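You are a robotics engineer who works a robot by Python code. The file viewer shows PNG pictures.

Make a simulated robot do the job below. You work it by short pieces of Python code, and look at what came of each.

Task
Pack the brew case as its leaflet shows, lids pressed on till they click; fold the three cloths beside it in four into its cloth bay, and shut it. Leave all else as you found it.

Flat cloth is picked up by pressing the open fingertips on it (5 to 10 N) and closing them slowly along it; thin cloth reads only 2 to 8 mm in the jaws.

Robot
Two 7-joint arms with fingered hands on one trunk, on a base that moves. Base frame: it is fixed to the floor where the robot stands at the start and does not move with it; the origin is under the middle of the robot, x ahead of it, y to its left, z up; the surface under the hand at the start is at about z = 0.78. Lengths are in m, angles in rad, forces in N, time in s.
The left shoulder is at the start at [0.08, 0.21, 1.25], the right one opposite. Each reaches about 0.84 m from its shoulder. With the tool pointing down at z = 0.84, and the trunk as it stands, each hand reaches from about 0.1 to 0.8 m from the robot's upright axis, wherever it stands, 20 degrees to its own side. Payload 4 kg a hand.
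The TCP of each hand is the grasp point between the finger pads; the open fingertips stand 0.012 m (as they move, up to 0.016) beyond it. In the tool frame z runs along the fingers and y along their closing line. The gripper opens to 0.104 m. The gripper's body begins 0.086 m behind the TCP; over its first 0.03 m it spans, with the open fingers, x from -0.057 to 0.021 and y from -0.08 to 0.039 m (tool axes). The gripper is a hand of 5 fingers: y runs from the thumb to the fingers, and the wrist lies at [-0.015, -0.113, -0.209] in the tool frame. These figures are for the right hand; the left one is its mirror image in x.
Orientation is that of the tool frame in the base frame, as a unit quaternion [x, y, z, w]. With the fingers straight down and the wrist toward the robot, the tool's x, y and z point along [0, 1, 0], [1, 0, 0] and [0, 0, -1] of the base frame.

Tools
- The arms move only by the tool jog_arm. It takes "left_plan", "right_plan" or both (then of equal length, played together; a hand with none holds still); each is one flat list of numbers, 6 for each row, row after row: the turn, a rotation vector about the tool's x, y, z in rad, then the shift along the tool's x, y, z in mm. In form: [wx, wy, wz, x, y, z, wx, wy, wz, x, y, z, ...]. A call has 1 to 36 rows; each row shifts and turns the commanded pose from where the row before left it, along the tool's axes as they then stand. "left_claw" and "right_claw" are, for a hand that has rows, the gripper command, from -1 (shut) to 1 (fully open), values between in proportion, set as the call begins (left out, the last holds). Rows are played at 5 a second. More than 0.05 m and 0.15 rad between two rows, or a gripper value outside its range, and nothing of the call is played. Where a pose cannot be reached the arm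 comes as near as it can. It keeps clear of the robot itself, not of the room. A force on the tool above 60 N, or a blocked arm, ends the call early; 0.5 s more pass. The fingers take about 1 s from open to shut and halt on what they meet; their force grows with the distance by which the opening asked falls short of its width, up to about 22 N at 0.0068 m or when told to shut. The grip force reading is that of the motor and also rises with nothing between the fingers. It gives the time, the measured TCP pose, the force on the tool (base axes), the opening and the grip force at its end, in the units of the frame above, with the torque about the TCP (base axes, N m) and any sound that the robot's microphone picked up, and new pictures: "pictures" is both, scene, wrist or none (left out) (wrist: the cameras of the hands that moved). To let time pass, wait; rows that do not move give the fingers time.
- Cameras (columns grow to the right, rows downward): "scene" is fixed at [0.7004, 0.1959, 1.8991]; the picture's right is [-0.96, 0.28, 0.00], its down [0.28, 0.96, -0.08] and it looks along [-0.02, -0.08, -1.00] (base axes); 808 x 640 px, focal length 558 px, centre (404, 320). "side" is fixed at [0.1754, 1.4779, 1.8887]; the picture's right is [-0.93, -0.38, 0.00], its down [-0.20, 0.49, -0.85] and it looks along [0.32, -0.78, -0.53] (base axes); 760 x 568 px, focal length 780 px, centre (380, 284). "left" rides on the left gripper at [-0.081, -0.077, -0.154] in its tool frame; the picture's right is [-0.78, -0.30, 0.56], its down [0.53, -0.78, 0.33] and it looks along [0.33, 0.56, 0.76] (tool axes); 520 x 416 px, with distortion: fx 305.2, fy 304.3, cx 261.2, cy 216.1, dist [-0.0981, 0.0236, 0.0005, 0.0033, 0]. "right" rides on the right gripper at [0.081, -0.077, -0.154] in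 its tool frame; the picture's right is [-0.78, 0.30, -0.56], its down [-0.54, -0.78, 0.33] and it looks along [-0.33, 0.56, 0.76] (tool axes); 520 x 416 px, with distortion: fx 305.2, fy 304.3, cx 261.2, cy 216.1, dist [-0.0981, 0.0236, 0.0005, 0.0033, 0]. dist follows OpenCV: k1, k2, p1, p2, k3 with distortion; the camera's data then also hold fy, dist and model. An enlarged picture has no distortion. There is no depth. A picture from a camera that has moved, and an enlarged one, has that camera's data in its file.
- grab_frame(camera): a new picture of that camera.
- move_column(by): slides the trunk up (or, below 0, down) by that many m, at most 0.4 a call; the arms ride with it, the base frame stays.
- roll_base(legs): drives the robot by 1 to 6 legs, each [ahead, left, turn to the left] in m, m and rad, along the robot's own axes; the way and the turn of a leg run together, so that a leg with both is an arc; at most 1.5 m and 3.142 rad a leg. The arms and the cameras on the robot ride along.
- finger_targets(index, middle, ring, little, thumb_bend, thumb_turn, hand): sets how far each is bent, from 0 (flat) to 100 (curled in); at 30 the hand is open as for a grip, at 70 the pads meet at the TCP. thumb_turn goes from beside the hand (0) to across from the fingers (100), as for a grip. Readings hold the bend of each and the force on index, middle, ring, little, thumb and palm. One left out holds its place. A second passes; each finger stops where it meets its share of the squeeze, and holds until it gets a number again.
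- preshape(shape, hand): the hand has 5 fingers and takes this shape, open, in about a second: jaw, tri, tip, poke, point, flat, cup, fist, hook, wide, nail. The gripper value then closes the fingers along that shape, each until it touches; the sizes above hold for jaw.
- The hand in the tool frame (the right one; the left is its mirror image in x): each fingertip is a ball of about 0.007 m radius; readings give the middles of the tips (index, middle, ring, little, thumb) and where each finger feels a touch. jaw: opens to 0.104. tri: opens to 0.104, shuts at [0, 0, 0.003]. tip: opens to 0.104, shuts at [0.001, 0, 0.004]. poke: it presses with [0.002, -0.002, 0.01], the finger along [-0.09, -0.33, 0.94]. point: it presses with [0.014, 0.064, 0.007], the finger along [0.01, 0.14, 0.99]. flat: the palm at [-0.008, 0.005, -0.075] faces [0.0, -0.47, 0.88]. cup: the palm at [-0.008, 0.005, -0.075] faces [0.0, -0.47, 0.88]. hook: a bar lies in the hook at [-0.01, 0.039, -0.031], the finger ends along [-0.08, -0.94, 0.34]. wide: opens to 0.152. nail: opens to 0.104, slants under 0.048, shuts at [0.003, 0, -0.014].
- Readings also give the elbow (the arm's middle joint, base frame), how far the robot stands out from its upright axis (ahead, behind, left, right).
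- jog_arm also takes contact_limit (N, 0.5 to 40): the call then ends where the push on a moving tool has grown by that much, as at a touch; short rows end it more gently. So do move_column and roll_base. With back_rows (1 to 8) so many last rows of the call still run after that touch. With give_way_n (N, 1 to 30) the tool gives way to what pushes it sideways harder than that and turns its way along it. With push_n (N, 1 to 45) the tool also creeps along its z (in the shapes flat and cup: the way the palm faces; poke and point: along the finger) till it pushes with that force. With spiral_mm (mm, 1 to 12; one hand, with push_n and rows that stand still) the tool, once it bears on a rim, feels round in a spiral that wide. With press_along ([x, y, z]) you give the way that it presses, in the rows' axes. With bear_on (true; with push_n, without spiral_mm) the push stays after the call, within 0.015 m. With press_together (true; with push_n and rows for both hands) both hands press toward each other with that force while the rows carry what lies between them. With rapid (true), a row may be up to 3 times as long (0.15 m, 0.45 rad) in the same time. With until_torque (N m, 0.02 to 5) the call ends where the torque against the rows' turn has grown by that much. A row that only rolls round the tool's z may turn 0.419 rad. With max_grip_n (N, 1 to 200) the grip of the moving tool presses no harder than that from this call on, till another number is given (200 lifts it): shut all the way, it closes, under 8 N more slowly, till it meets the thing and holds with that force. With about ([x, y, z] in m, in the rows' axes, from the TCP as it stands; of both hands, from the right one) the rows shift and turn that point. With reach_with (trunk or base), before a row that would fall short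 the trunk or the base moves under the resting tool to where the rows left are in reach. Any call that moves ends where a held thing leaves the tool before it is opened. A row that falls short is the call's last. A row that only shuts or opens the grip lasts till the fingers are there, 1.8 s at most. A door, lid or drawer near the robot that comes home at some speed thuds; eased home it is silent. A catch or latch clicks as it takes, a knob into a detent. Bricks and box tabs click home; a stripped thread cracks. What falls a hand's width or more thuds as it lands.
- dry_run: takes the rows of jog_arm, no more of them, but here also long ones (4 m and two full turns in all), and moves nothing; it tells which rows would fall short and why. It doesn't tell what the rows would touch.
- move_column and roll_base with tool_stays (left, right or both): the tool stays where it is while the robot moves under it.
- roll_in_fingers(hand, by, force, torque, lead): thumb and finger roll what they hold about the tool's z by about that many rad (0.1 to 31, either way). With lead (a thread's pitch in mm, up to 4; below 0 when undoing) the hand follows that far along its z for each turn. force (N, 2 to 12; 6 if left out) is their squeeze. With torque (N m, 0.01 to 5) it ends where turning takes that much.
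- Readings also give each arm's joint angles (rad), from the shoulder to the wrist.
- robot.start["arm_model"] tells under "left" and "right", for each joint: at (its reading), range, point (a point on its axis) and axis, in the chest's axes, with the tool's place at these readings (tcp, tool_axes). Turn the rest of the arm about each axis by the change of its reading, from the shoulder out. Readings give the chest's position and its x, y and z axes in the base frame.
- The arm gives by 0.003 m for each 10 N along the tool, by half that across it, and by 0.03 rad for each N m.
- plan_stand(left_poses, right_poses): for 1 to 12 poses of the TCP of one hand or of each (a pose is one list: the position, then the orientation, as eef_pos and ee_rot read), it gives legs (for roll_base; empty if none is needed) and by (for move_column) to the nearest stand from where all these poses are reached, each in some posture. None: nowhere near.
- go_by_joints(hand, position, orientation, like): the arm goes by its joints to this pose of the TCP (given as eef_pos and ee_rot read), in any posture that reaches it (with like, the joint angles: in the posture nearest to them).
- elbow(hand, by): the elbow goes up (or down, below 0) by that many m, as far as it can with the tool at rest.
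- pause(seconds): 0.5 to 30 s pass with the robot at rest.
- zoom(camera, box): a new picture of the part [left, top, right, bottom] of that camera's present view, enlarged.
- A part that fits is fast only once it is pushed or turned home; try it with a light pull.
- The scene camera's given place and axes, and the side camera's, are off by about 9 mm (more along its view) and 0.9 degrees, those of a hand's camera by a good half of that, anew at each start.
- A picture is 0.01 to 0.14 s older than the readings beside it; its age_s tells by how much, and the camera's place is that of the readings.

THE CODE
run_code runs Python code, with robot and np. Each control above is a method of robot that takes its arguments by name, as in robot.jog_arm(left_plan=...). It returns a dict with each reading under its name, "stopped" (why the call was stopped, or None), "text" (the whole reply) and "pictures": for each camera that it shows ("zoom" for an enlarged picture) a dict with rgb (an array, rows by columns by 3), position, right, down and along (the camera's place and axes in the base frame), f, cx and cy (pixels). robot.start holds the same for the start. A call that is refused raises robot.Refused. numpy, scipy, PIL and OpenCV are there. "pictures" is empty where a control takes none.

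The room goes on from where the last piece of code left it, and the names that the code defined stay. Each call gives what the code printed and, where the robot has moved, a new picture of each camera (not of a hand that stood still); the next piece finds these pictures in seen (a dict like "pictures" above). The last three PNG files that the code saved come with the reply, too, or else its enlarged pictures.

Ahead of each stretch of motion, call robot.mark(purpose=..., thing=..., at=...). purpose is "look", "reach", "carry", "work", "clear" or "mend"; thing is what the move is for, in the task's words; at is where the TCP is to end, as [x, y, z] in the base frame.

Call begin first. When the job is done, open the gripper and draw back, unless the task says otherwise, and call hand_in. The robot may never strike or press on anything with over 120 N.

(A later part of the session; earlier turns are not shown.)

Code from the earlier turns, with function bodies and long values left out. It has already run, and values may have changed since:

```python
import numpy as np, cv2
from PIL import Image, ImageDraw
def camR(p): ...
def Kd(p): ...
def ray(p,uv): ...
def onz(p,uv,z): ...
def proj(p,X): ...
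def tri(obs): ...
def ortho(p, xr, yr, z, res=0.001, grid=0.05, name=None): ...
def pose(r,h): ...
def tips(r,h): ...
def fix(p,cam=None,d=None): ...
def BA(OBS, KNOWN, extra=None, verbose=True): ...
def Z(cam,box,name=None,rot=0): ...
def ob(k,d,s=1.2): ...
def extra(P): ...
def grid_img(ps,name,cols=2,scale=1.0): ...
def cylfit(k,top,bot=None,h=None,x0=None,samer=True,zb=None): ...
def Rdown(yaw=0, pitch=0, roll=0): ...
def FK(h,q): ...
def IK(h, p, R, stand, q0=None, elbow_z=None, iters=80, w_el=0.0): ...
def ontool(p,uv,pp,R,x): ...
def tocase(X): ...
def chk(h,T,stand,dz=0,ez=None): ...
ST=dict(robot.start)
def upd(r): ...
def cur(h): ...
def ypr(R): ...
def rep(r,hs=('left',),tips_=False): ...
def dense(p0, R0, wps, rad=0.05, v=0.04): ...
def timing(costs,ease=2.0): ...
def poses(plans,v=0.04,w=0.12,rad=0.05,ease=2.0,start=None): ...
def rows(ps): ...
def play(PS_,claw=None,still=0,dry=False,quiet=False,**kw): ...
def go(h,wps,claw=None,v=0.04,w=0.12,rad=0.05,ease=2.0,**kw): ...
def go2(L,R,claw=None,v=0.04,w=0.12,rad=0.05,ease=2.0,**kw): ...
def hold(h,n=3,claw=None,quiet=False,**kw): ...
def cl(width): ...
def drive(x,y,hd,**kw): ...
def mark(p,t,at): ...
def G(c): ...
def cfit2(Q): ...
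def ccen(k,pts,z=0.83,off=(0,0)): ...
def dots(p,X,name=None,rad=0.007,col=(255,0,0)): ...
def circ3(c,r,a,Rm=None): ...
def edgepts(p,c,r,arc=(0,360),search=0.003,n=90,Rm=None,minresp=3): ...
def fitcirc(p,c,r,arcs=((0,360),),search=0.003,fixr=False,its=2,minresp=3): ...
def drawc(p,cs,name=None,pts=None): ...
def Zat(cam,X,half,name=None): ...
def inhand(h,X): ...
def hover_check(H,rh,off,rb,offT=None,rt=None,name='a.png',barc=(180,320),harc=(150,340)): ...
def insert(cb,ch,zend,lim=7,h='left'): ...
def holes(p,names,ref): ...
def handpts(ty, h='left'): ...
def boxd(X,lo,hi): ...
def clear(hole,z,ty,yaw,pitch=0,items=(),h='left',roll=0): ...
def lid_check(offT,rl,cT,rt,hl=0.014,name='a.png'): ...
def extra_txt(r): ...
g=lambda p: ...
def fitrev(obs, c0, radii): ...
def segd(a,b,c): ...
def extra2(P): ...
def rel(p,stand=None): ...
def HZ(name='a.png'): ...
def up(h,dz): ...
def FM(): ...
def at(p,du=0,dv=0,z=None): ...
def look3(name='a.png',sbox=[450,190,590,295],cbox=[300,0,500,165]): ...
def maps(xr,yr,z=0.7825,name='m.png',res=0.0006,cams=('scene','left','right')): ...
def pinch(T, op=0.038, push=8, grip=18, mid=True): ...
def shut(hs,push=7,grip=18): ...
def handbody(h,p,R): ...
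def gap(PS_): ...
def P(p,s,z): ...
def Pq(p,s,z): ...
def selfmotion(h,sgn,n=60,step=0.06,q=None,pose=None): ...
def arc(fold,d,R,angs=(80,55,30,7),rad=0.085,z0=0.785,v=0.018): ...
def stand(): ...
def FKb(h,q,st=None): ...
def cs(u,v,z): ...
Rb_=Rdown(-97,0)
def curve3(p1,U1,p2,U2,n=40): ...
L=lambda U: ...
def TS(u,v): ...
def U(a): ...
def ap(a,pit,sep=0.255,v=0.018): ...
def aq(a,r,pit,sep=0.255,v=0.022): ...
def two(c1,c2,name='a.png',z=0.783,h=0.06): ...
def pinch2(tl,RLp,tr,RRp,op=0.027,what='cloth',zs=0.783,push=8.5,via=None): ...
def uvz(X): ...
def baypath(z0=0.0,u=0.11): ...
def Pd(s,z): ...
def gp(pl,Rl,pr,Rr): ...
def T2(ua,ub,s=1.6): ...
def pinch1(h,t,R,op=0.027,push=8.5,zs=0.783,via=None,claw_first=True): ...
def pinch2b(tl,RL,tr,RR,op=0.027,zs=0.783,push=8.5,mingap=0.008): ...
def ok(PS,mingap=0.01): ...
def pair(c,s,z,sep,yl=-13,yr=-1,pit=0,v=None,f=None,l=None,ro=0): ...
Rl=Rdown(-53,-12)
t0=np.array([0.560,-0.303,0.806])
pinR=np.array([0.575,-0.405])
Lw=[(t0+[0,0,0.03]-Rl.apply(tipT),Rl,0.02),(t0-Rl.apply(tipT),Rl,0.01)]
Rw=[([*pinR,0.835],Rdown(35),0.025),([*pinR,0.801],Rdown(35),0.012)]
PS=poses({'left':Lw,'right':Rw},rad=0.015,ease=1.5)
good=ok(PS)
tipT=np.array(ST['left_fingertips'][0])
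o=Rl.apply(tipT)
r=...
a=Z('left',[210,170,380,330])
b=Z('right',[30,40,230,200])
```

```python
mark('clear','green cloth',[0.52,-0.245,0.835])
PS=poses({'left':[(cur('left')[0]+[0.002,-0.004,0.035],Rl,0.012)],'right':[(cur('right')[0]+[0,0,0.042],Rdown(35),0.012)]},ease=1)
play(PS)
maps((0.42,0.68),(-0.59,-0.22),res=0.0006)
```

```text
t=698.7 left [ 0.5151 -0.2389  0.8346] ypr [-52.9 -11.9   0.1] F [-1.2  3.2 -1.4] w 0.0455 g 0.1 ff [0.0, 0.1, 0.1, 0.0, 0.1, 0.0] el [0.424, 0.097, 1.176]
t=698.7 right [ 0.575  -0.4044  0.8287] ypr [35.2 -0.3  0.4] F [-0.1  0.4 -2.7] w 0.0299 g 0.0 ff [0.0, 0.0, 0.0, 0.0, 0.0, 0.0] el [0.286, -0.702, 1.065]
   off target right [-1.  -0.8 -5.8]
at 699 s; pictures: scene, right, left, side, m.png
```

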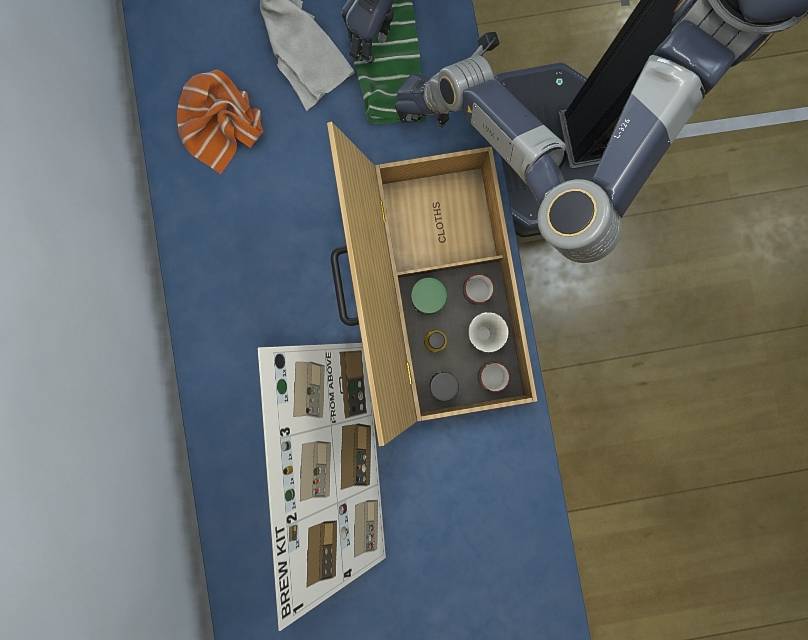

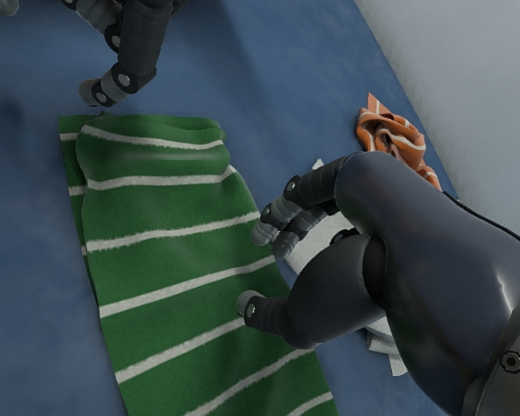

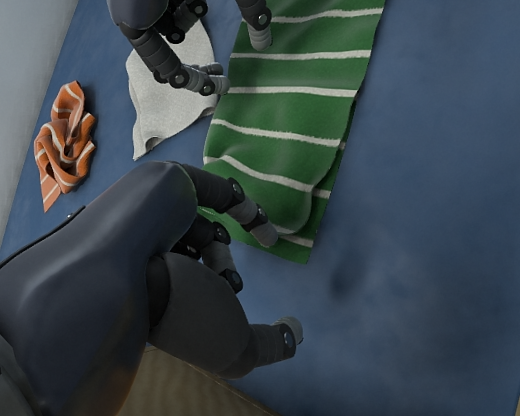

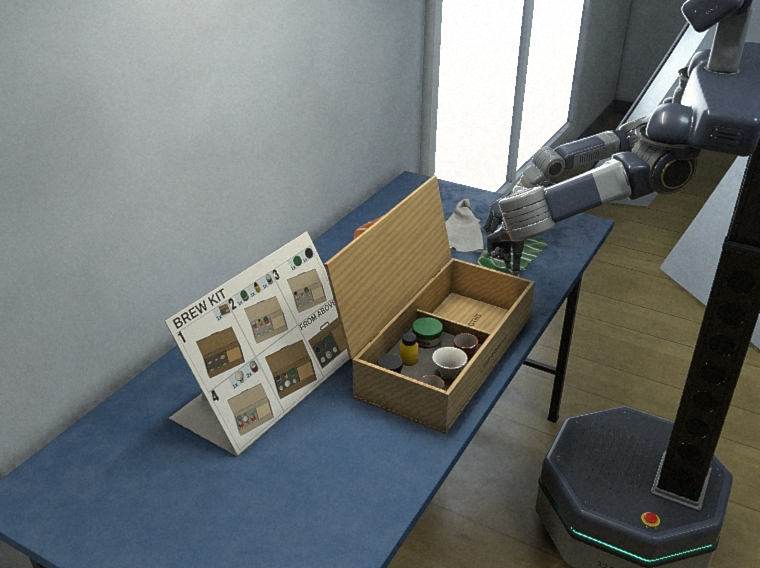

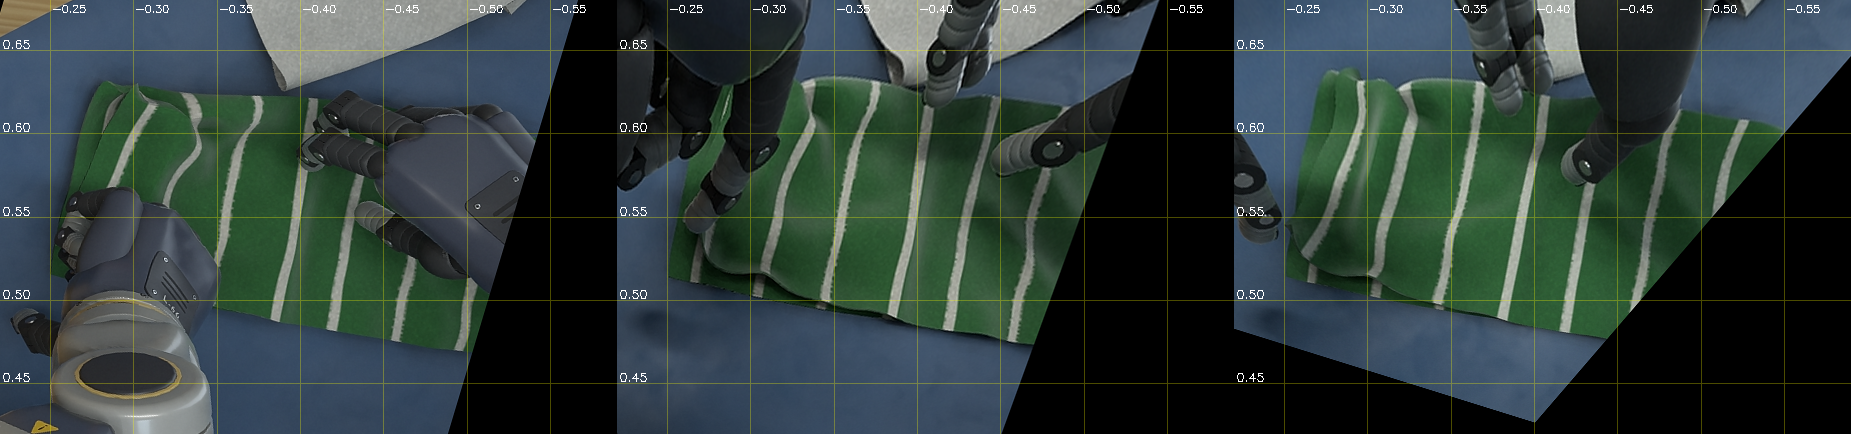

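```python
mark('reach','green cloth (centre of the strip)',[0.5545,-0.3965,0.792])
Rl=Rdown(-99)
Lw=[([0.53,-0.29,0.855],Rdown(-70,-6),0.025),([0.5545,-0.3965,0.83],Rl,0.025)]
Rw=[([0.59,-0.50,0.87],Rdown(30),0.04),([0.62,-0.60,0.89],Rdown(20),0.03)]
PS=poses({'left':Lw,'right':Rw},rad=0.04,ease=1.5)
if ok(PS):
    play(PS,claw={'left':cl(0.046),'right':cl(0.024)})
    maps((0.42,0.68),(-0.59,-0.22),res=0.0006)
```

```text
hand gap 0.087, tcp distance 0.176..0.222
dry 9 rows: every row is in reach
t=701.5 left [ 0.5535 -0.3972  0.8297] ypr [-99.1   0.   -0.2] F [-2.7  2.5 -0.2] w 0.0455 g 0.0 ff [0.1, 0.0, 0.0, 0.1, 0.0, 0.0] el [0.469, -0.025, 1.134]
t=701.5 right [ 0.62   -0.6016  0.8906] ypr [20.   0.2 -0.1] F [-0.8  2.  -1.3] w 0.0235 g 0.0 ff [0.1, 0.0, 0.0, 0.1, 0.0, 0.0] el [0.235, -0.762, 1.116]
   off target right [ 0.  -1.6  0.6]
at 702 s; pictures: scene, right, left, side, m.png
```

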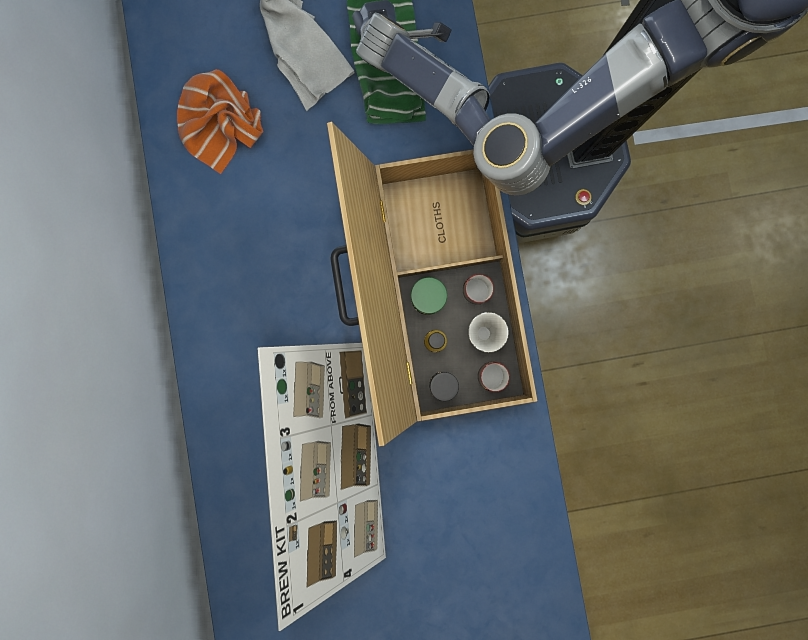

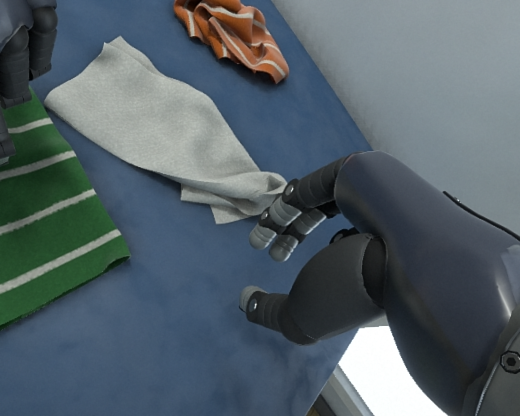

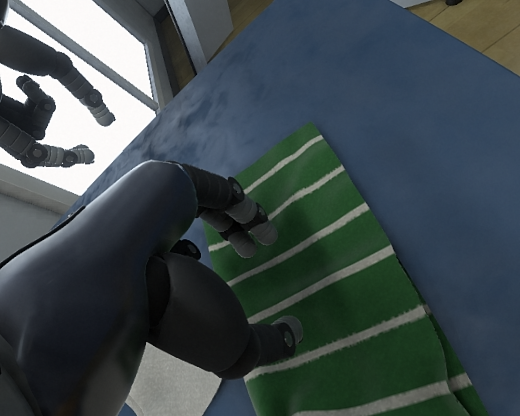

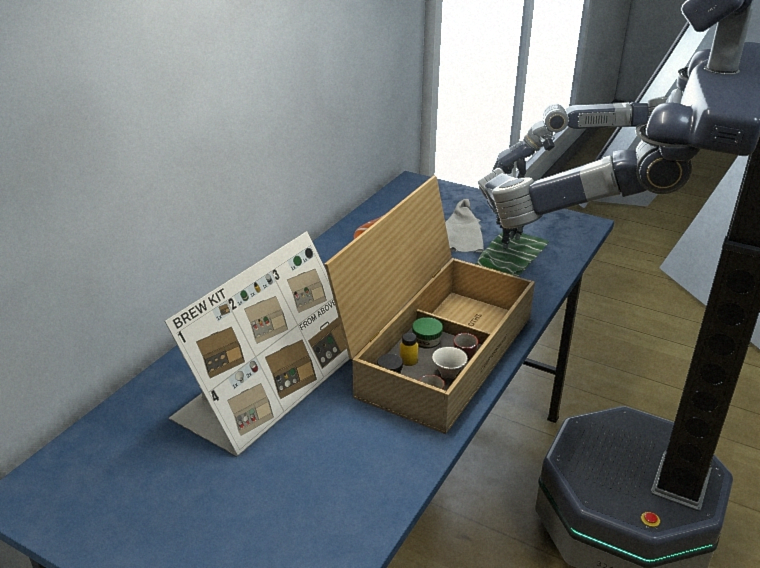

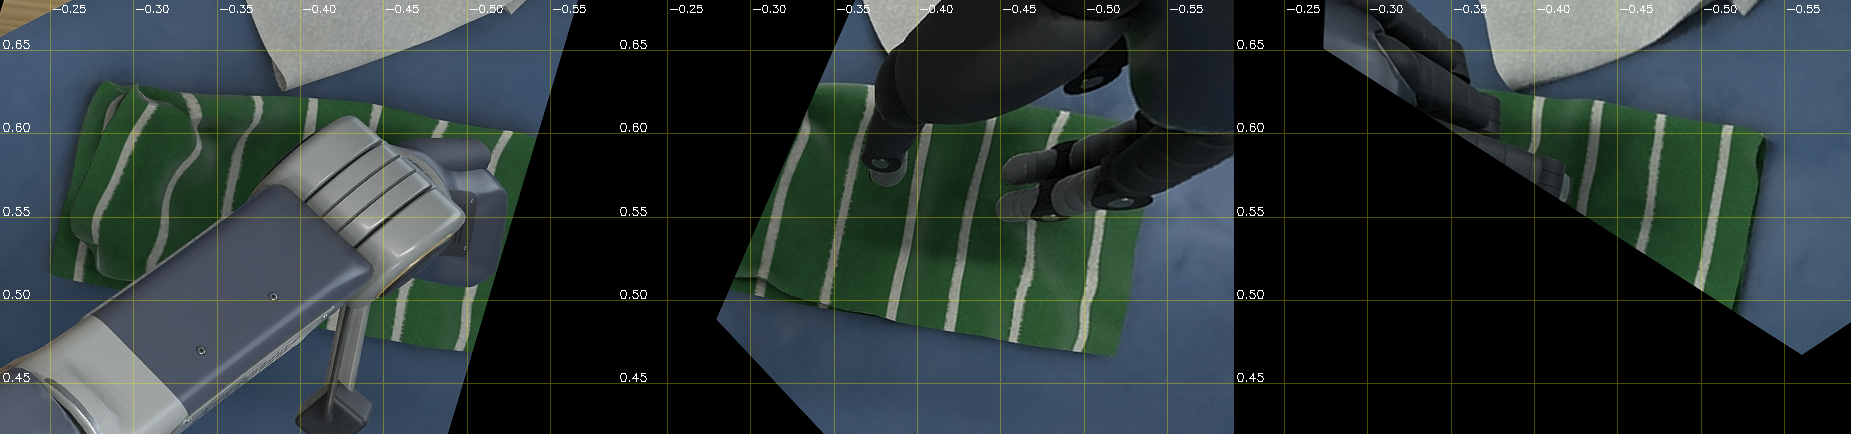

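```python
r=pinch1('left',(0.552,-0.3955),Rdown(-99),op=0.046,zs=0.785,push=9)
w0=ST['left_grip_width']
if w0>=0.0095:
    mark('work','green cloth (second fold)',[0.552,-0.3955,0.83])
    go('left',[([0.552,-0.3955,0.835],Rdown(-99),0.008)],ease=1.5)
a=G('left'); b=Z('right',[0,60,200,300]); d=Z('side',[470,210,570,290]); grid_img([a,b],'a.png',cols=2,scale=1.5); Image.fromarray(d['rgb']).save('b.png')
```

```text
* left_mean force [-1.23, 0.36, 5.71]
  * right_mean force [-0.89, -0.16, -0.78]
t=706.7 left [ 0.5529 -0.3972  0.7918] ypr [-98.9   0.3   0.3] F [-2.   0.2  5.3] w 0.0064 g 18.0 ff [0.1, 0.0, 0.0, 0.0, 0.1, 0.1] el [0.459, -0.034, 1.111]
at 707 s; pictures: scene, left, side, a.png, b.png
```

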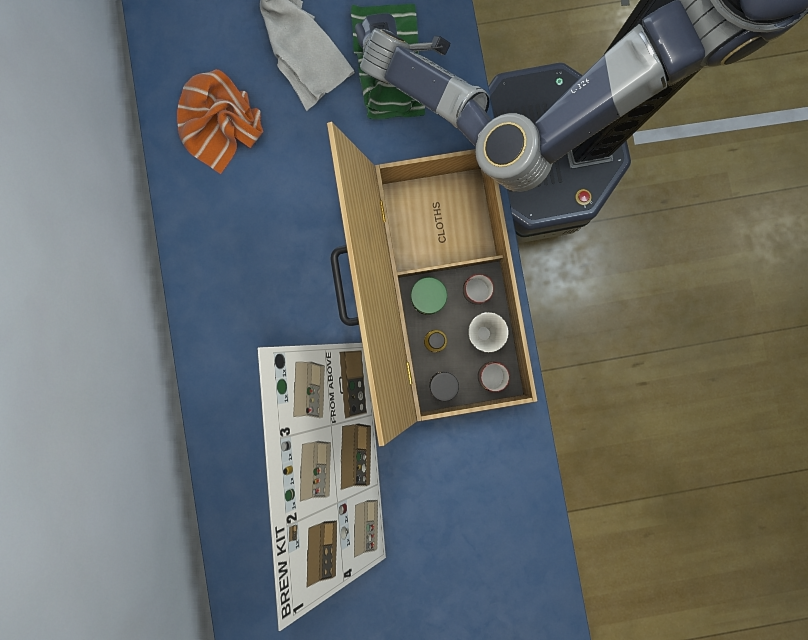

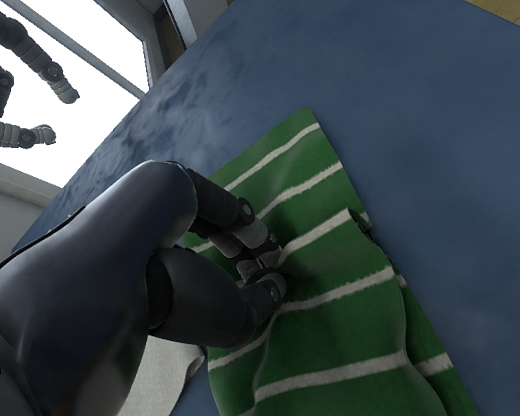

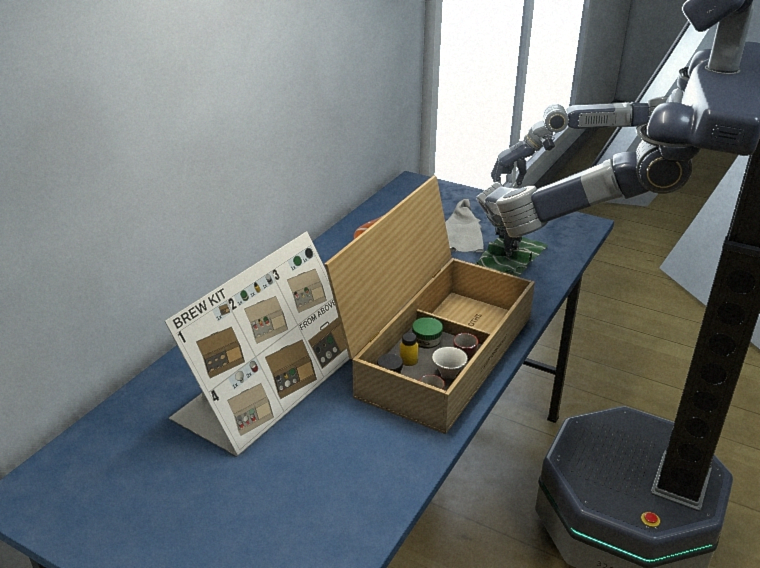

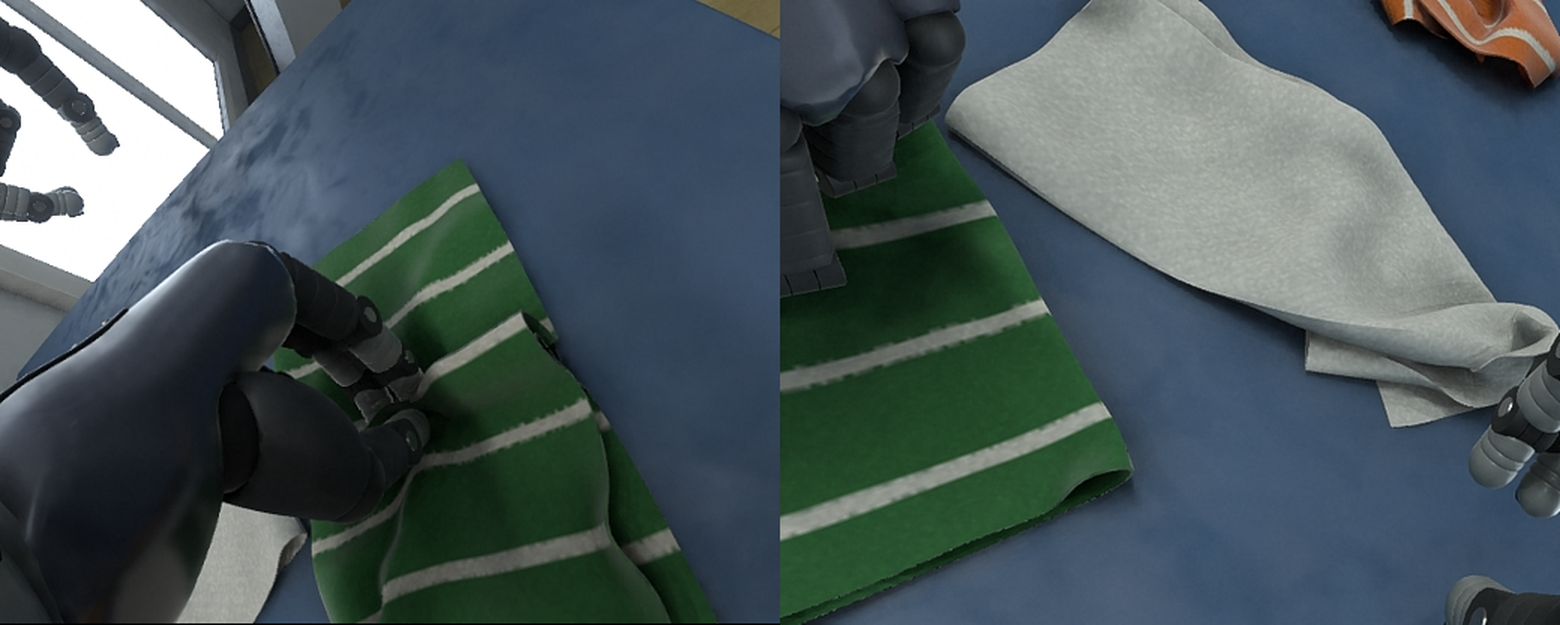

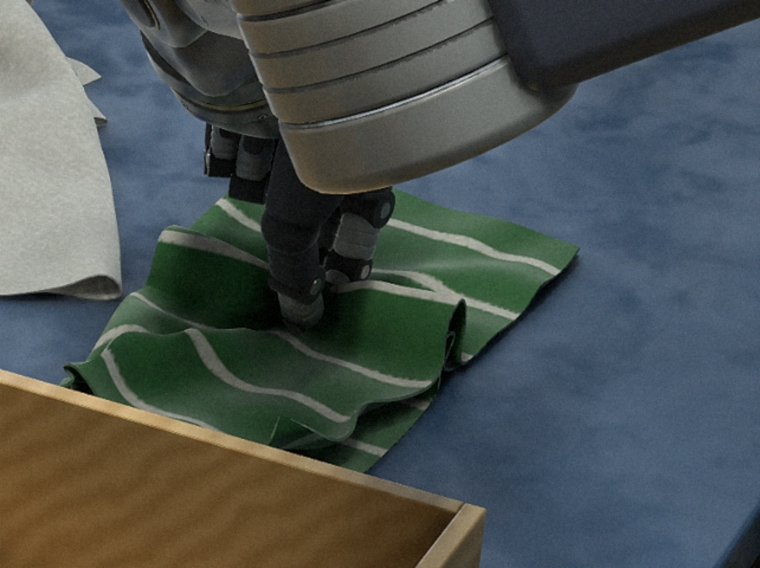

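```python
mark('work','green cloth (second fold)',[0.552,-0.3965,0.825])
d0=Z('side',[505,240,545,275])
go('left',[([0.5525,-0.397,0.828],Rdown(-99),0.006)],ease=1.5)
d=Z('side',[490,225,555,280]); a=G('left'); b=Z('right',[0,40,200,280]); grid_img([g(d0),g(d),a,b],'a.png',cols=2,scale=1.15)
```

```text
t=708.6 left [ 0.553  -0.3959  0.8238] ypr [-98.9  -0.2   0.2] F [ 0.1  1.5 -1.5] w 0.0035 g 17.8 ff [0.0, 0.0, 0.0, 0.0, 0.0, 0.1] el [0.466, -0.024, 1.129]
   off target left [ 0.5  1.1 -4.2]
at 709 s; pictures: scene, left, side, a.png
```

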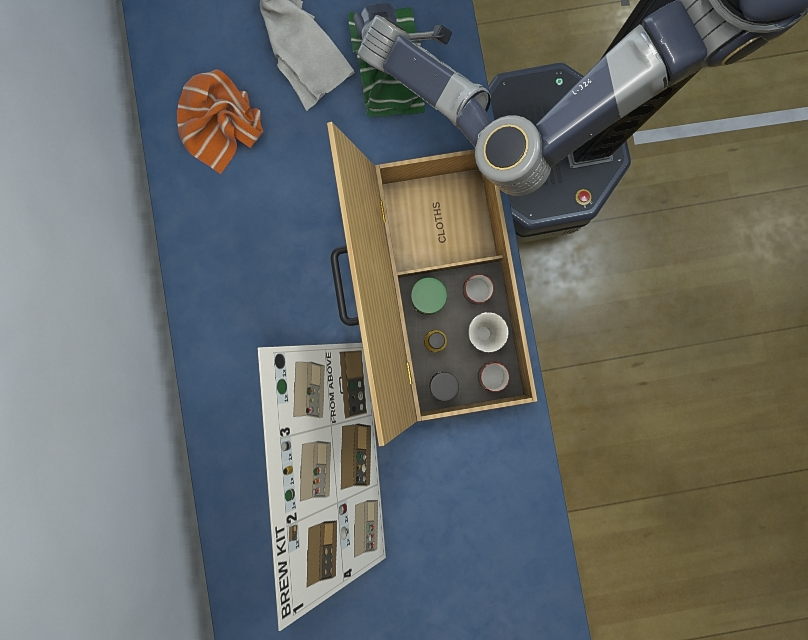

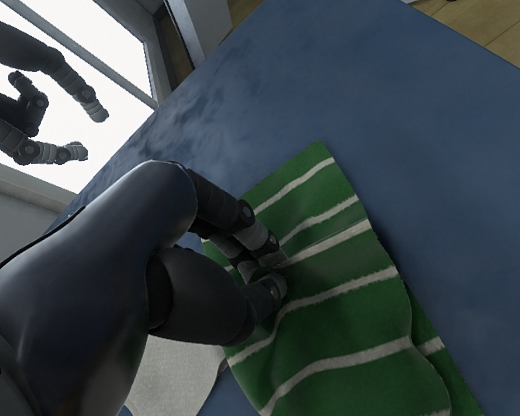

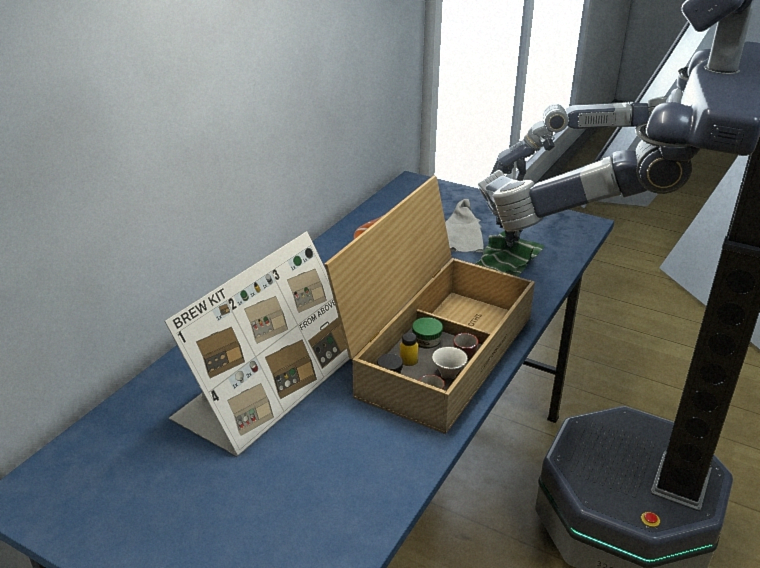

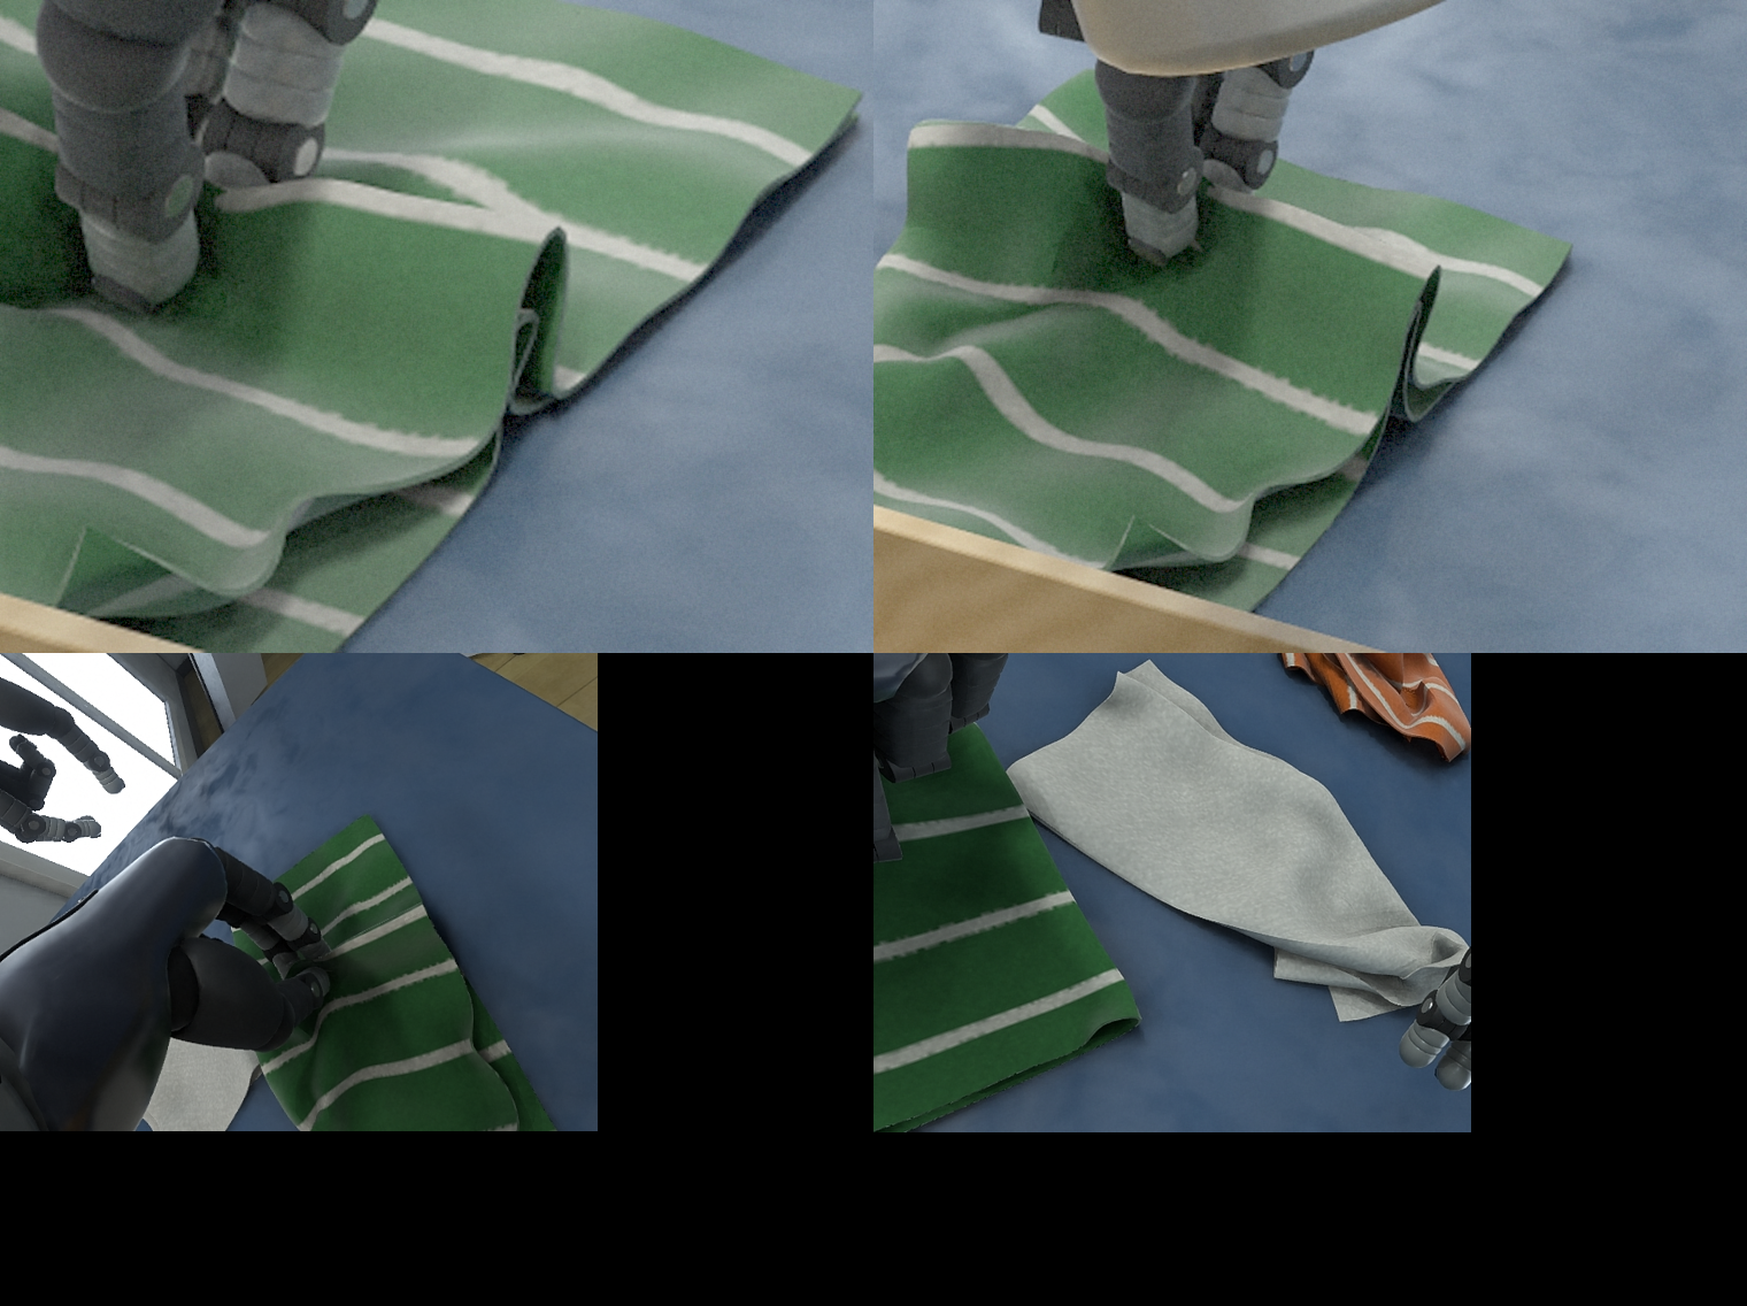

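```python
mark('mend','green cloth (grip both layers of the ridge)',[0.553,-0.397,0.802])
hold('left',3,claw=cl(0.026),max_grip_n=200,quiet=True)
d0=Z('side',[490,225,555,280]); a0=G('left')
grid_img([g(d0),a0],'a.png',cols=2,scale=1.15)
```

```text
at 710 s; pictures: scene, left, side, a.png
```

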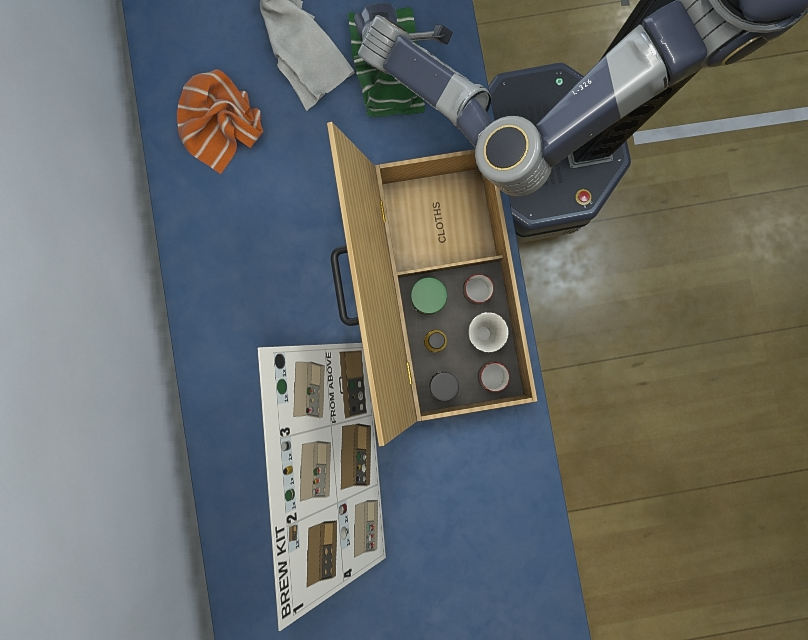

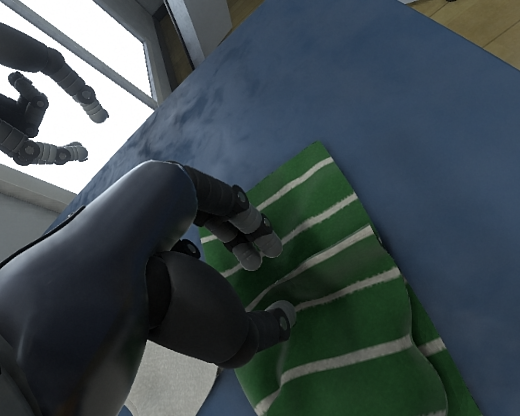

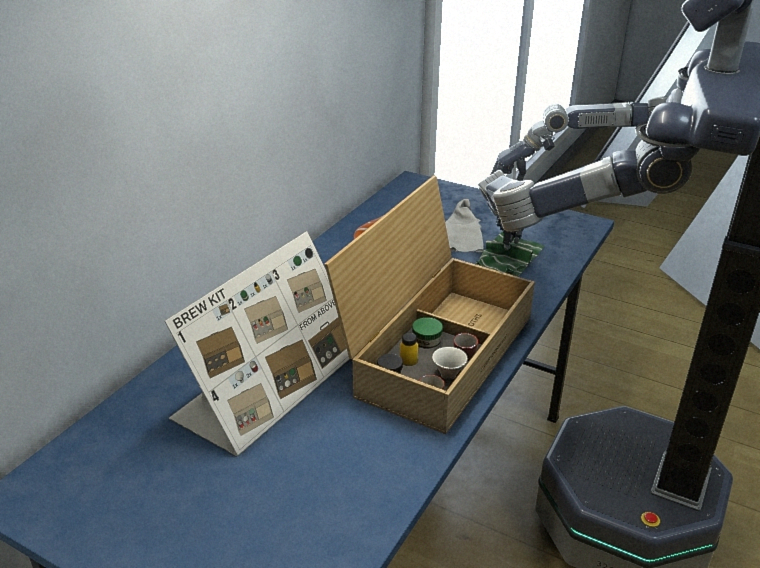

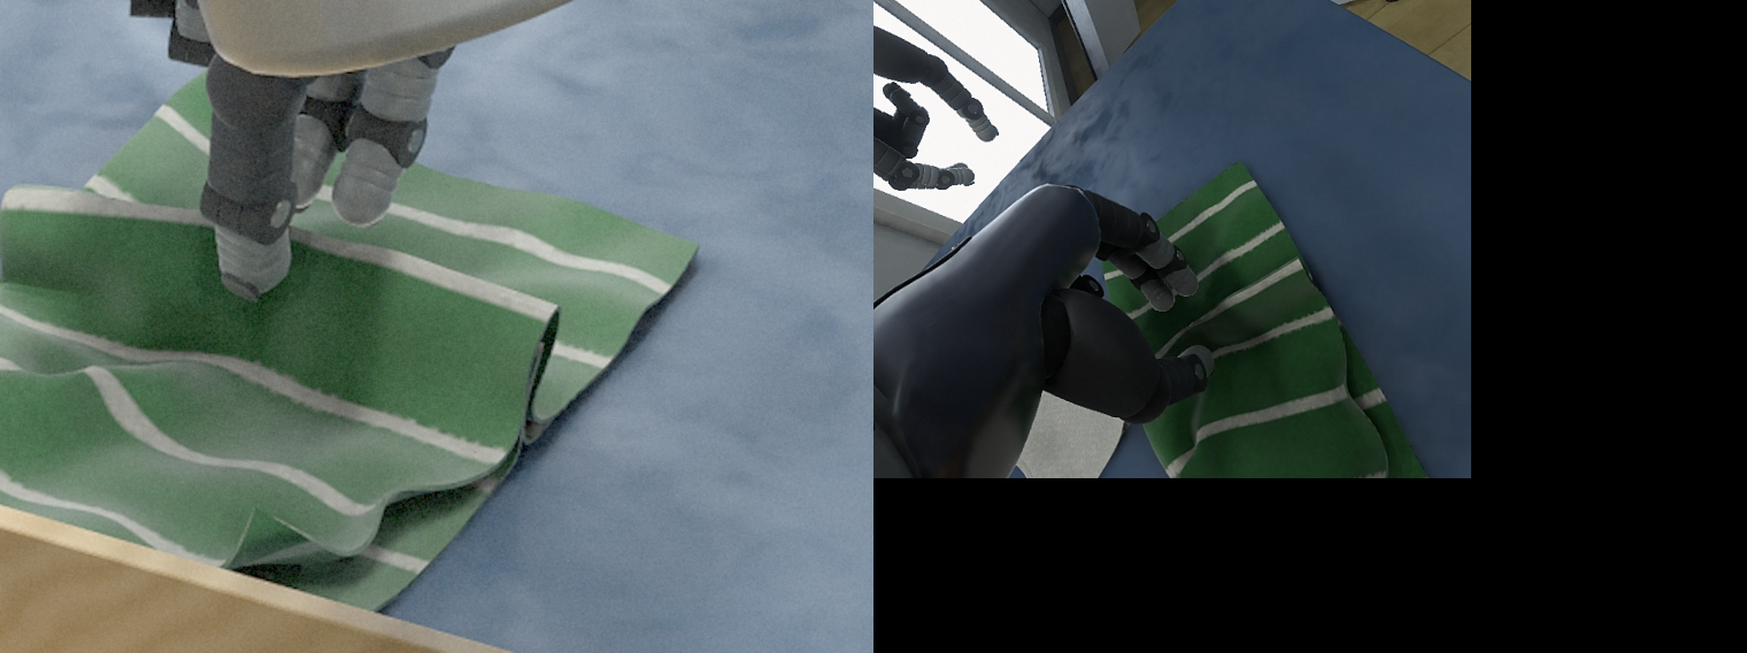

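```python
print(tri([(fix(d0),(553/1.15,310/1.15)),(fix(a0),((1300-874)/1.15,258/1.15))]))
go('left',[([0.553,-0.3965,0.7965],Rdown(-99),0.008)],ease=1,quiet=True)
hold('left',3,claw=-1,max_grip_n=18)
go('left',[([0.553,-0.3965,0.85],Rdown(-99),0.01)],ease=1.5)
d=Z('side',[485,215,560,280]); a=G('left'); grid_img([g(d),a],'a.png',cols=2,scale=1.15)
```

```text
(array([ 0.4886, -0.3843,  0.8193]), [2.4356517845036114, 1.1919996583192134])
  * left_mean force [-2.1, 2.73, 0.96]
  * right_mean force [0.57, 1.15, -1.82]
t=713.1 left [ 0.5536 -0.3963  0.7968] ypr [-99.3  -0.4  -0.3] F [-1.9  2.4  0.8] w 0.0 g 18.5 ff [0.0, 0.0, 0.1, 0.0, 0.0, 0.1] el [0.461, -0.034, 1.115]
t=715.2 left [ 0.5532 -0.3961  0.8498] ypr [-98.8   0.1   0.1] F [-0.1  1.9 -2.6] w 0.0 g 17.5 ff [0.0, 0.1, 0.0, 0.0, 0.0, 0.0] el [0.471, -0.018, 1.145]
at 715 s; pictures: scene, left, side, a.png
```

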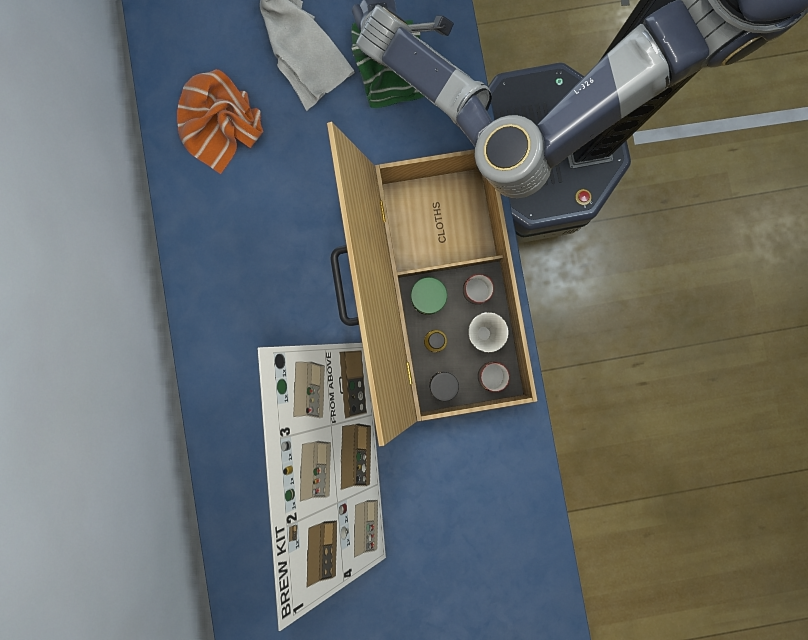

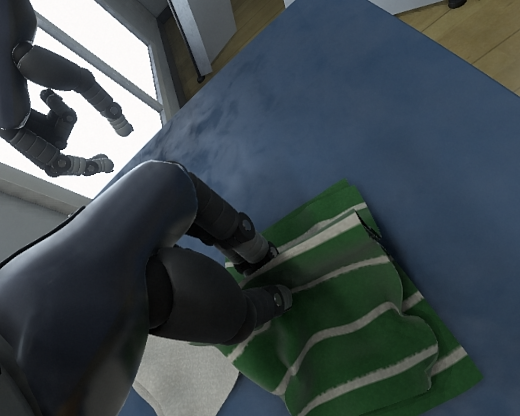

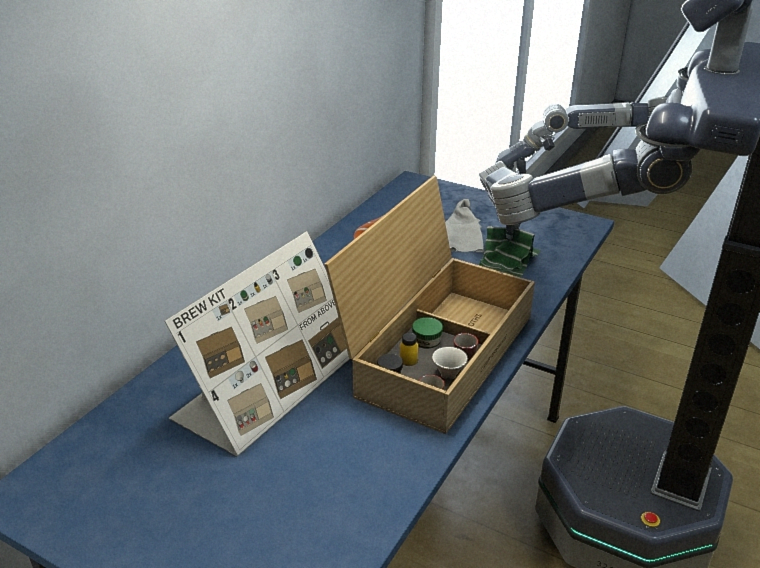

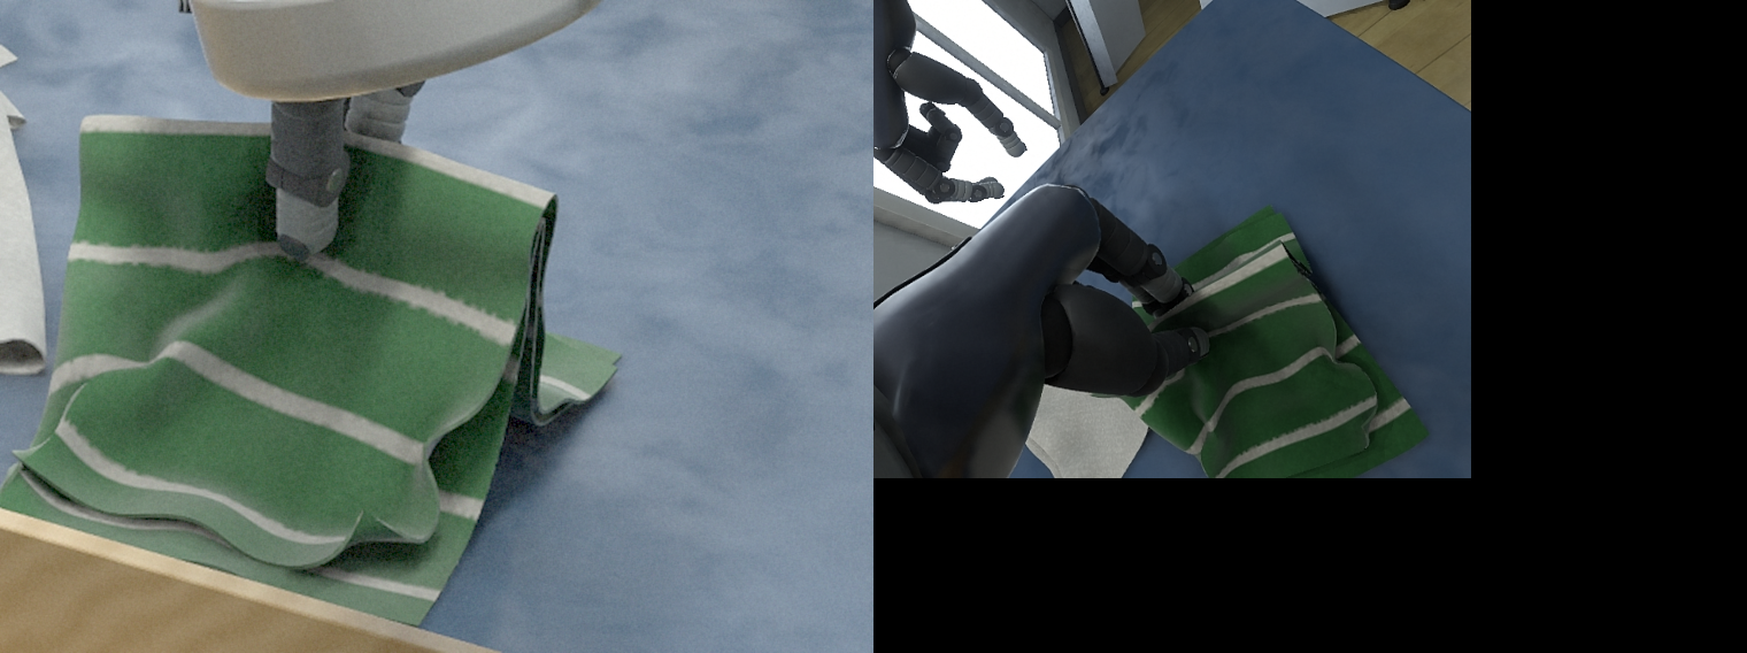

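```python
mark('carry','green cloth (folded in four)',list(cs(0.10,0.135,0.815)))
Lw=[([0.552,-0.39,0.93],Rdown(-99),0.018),(cs(0.11,-0.11,0.972),Rb_,0.022)]
PS=poses({'left':Lw},rad=0.04,ease=2)
if ok(PS):
    play(PS)
    d=Z('side',[460,190,570,290]); a=G('left'); b=G('right'); grid_img([g(d),a,b],'a.png',cols=2,scale=1.15)
```

```text
gap 0.107
dry 13 rows: every row is in reach
t=718.8 left [ 0.5263 -0.2514  0.9713] ypr [-97.    0.2  -0.1] F [ 0.3  0.9 -1. ] w 0.0 g 18.1 ff [0.0, 0.0, 0.1, 0.0, 0.1, 0.1] el [0.408, 0.123, 1.212]
at 719 s; pictures: scene, left, side, a.png
```

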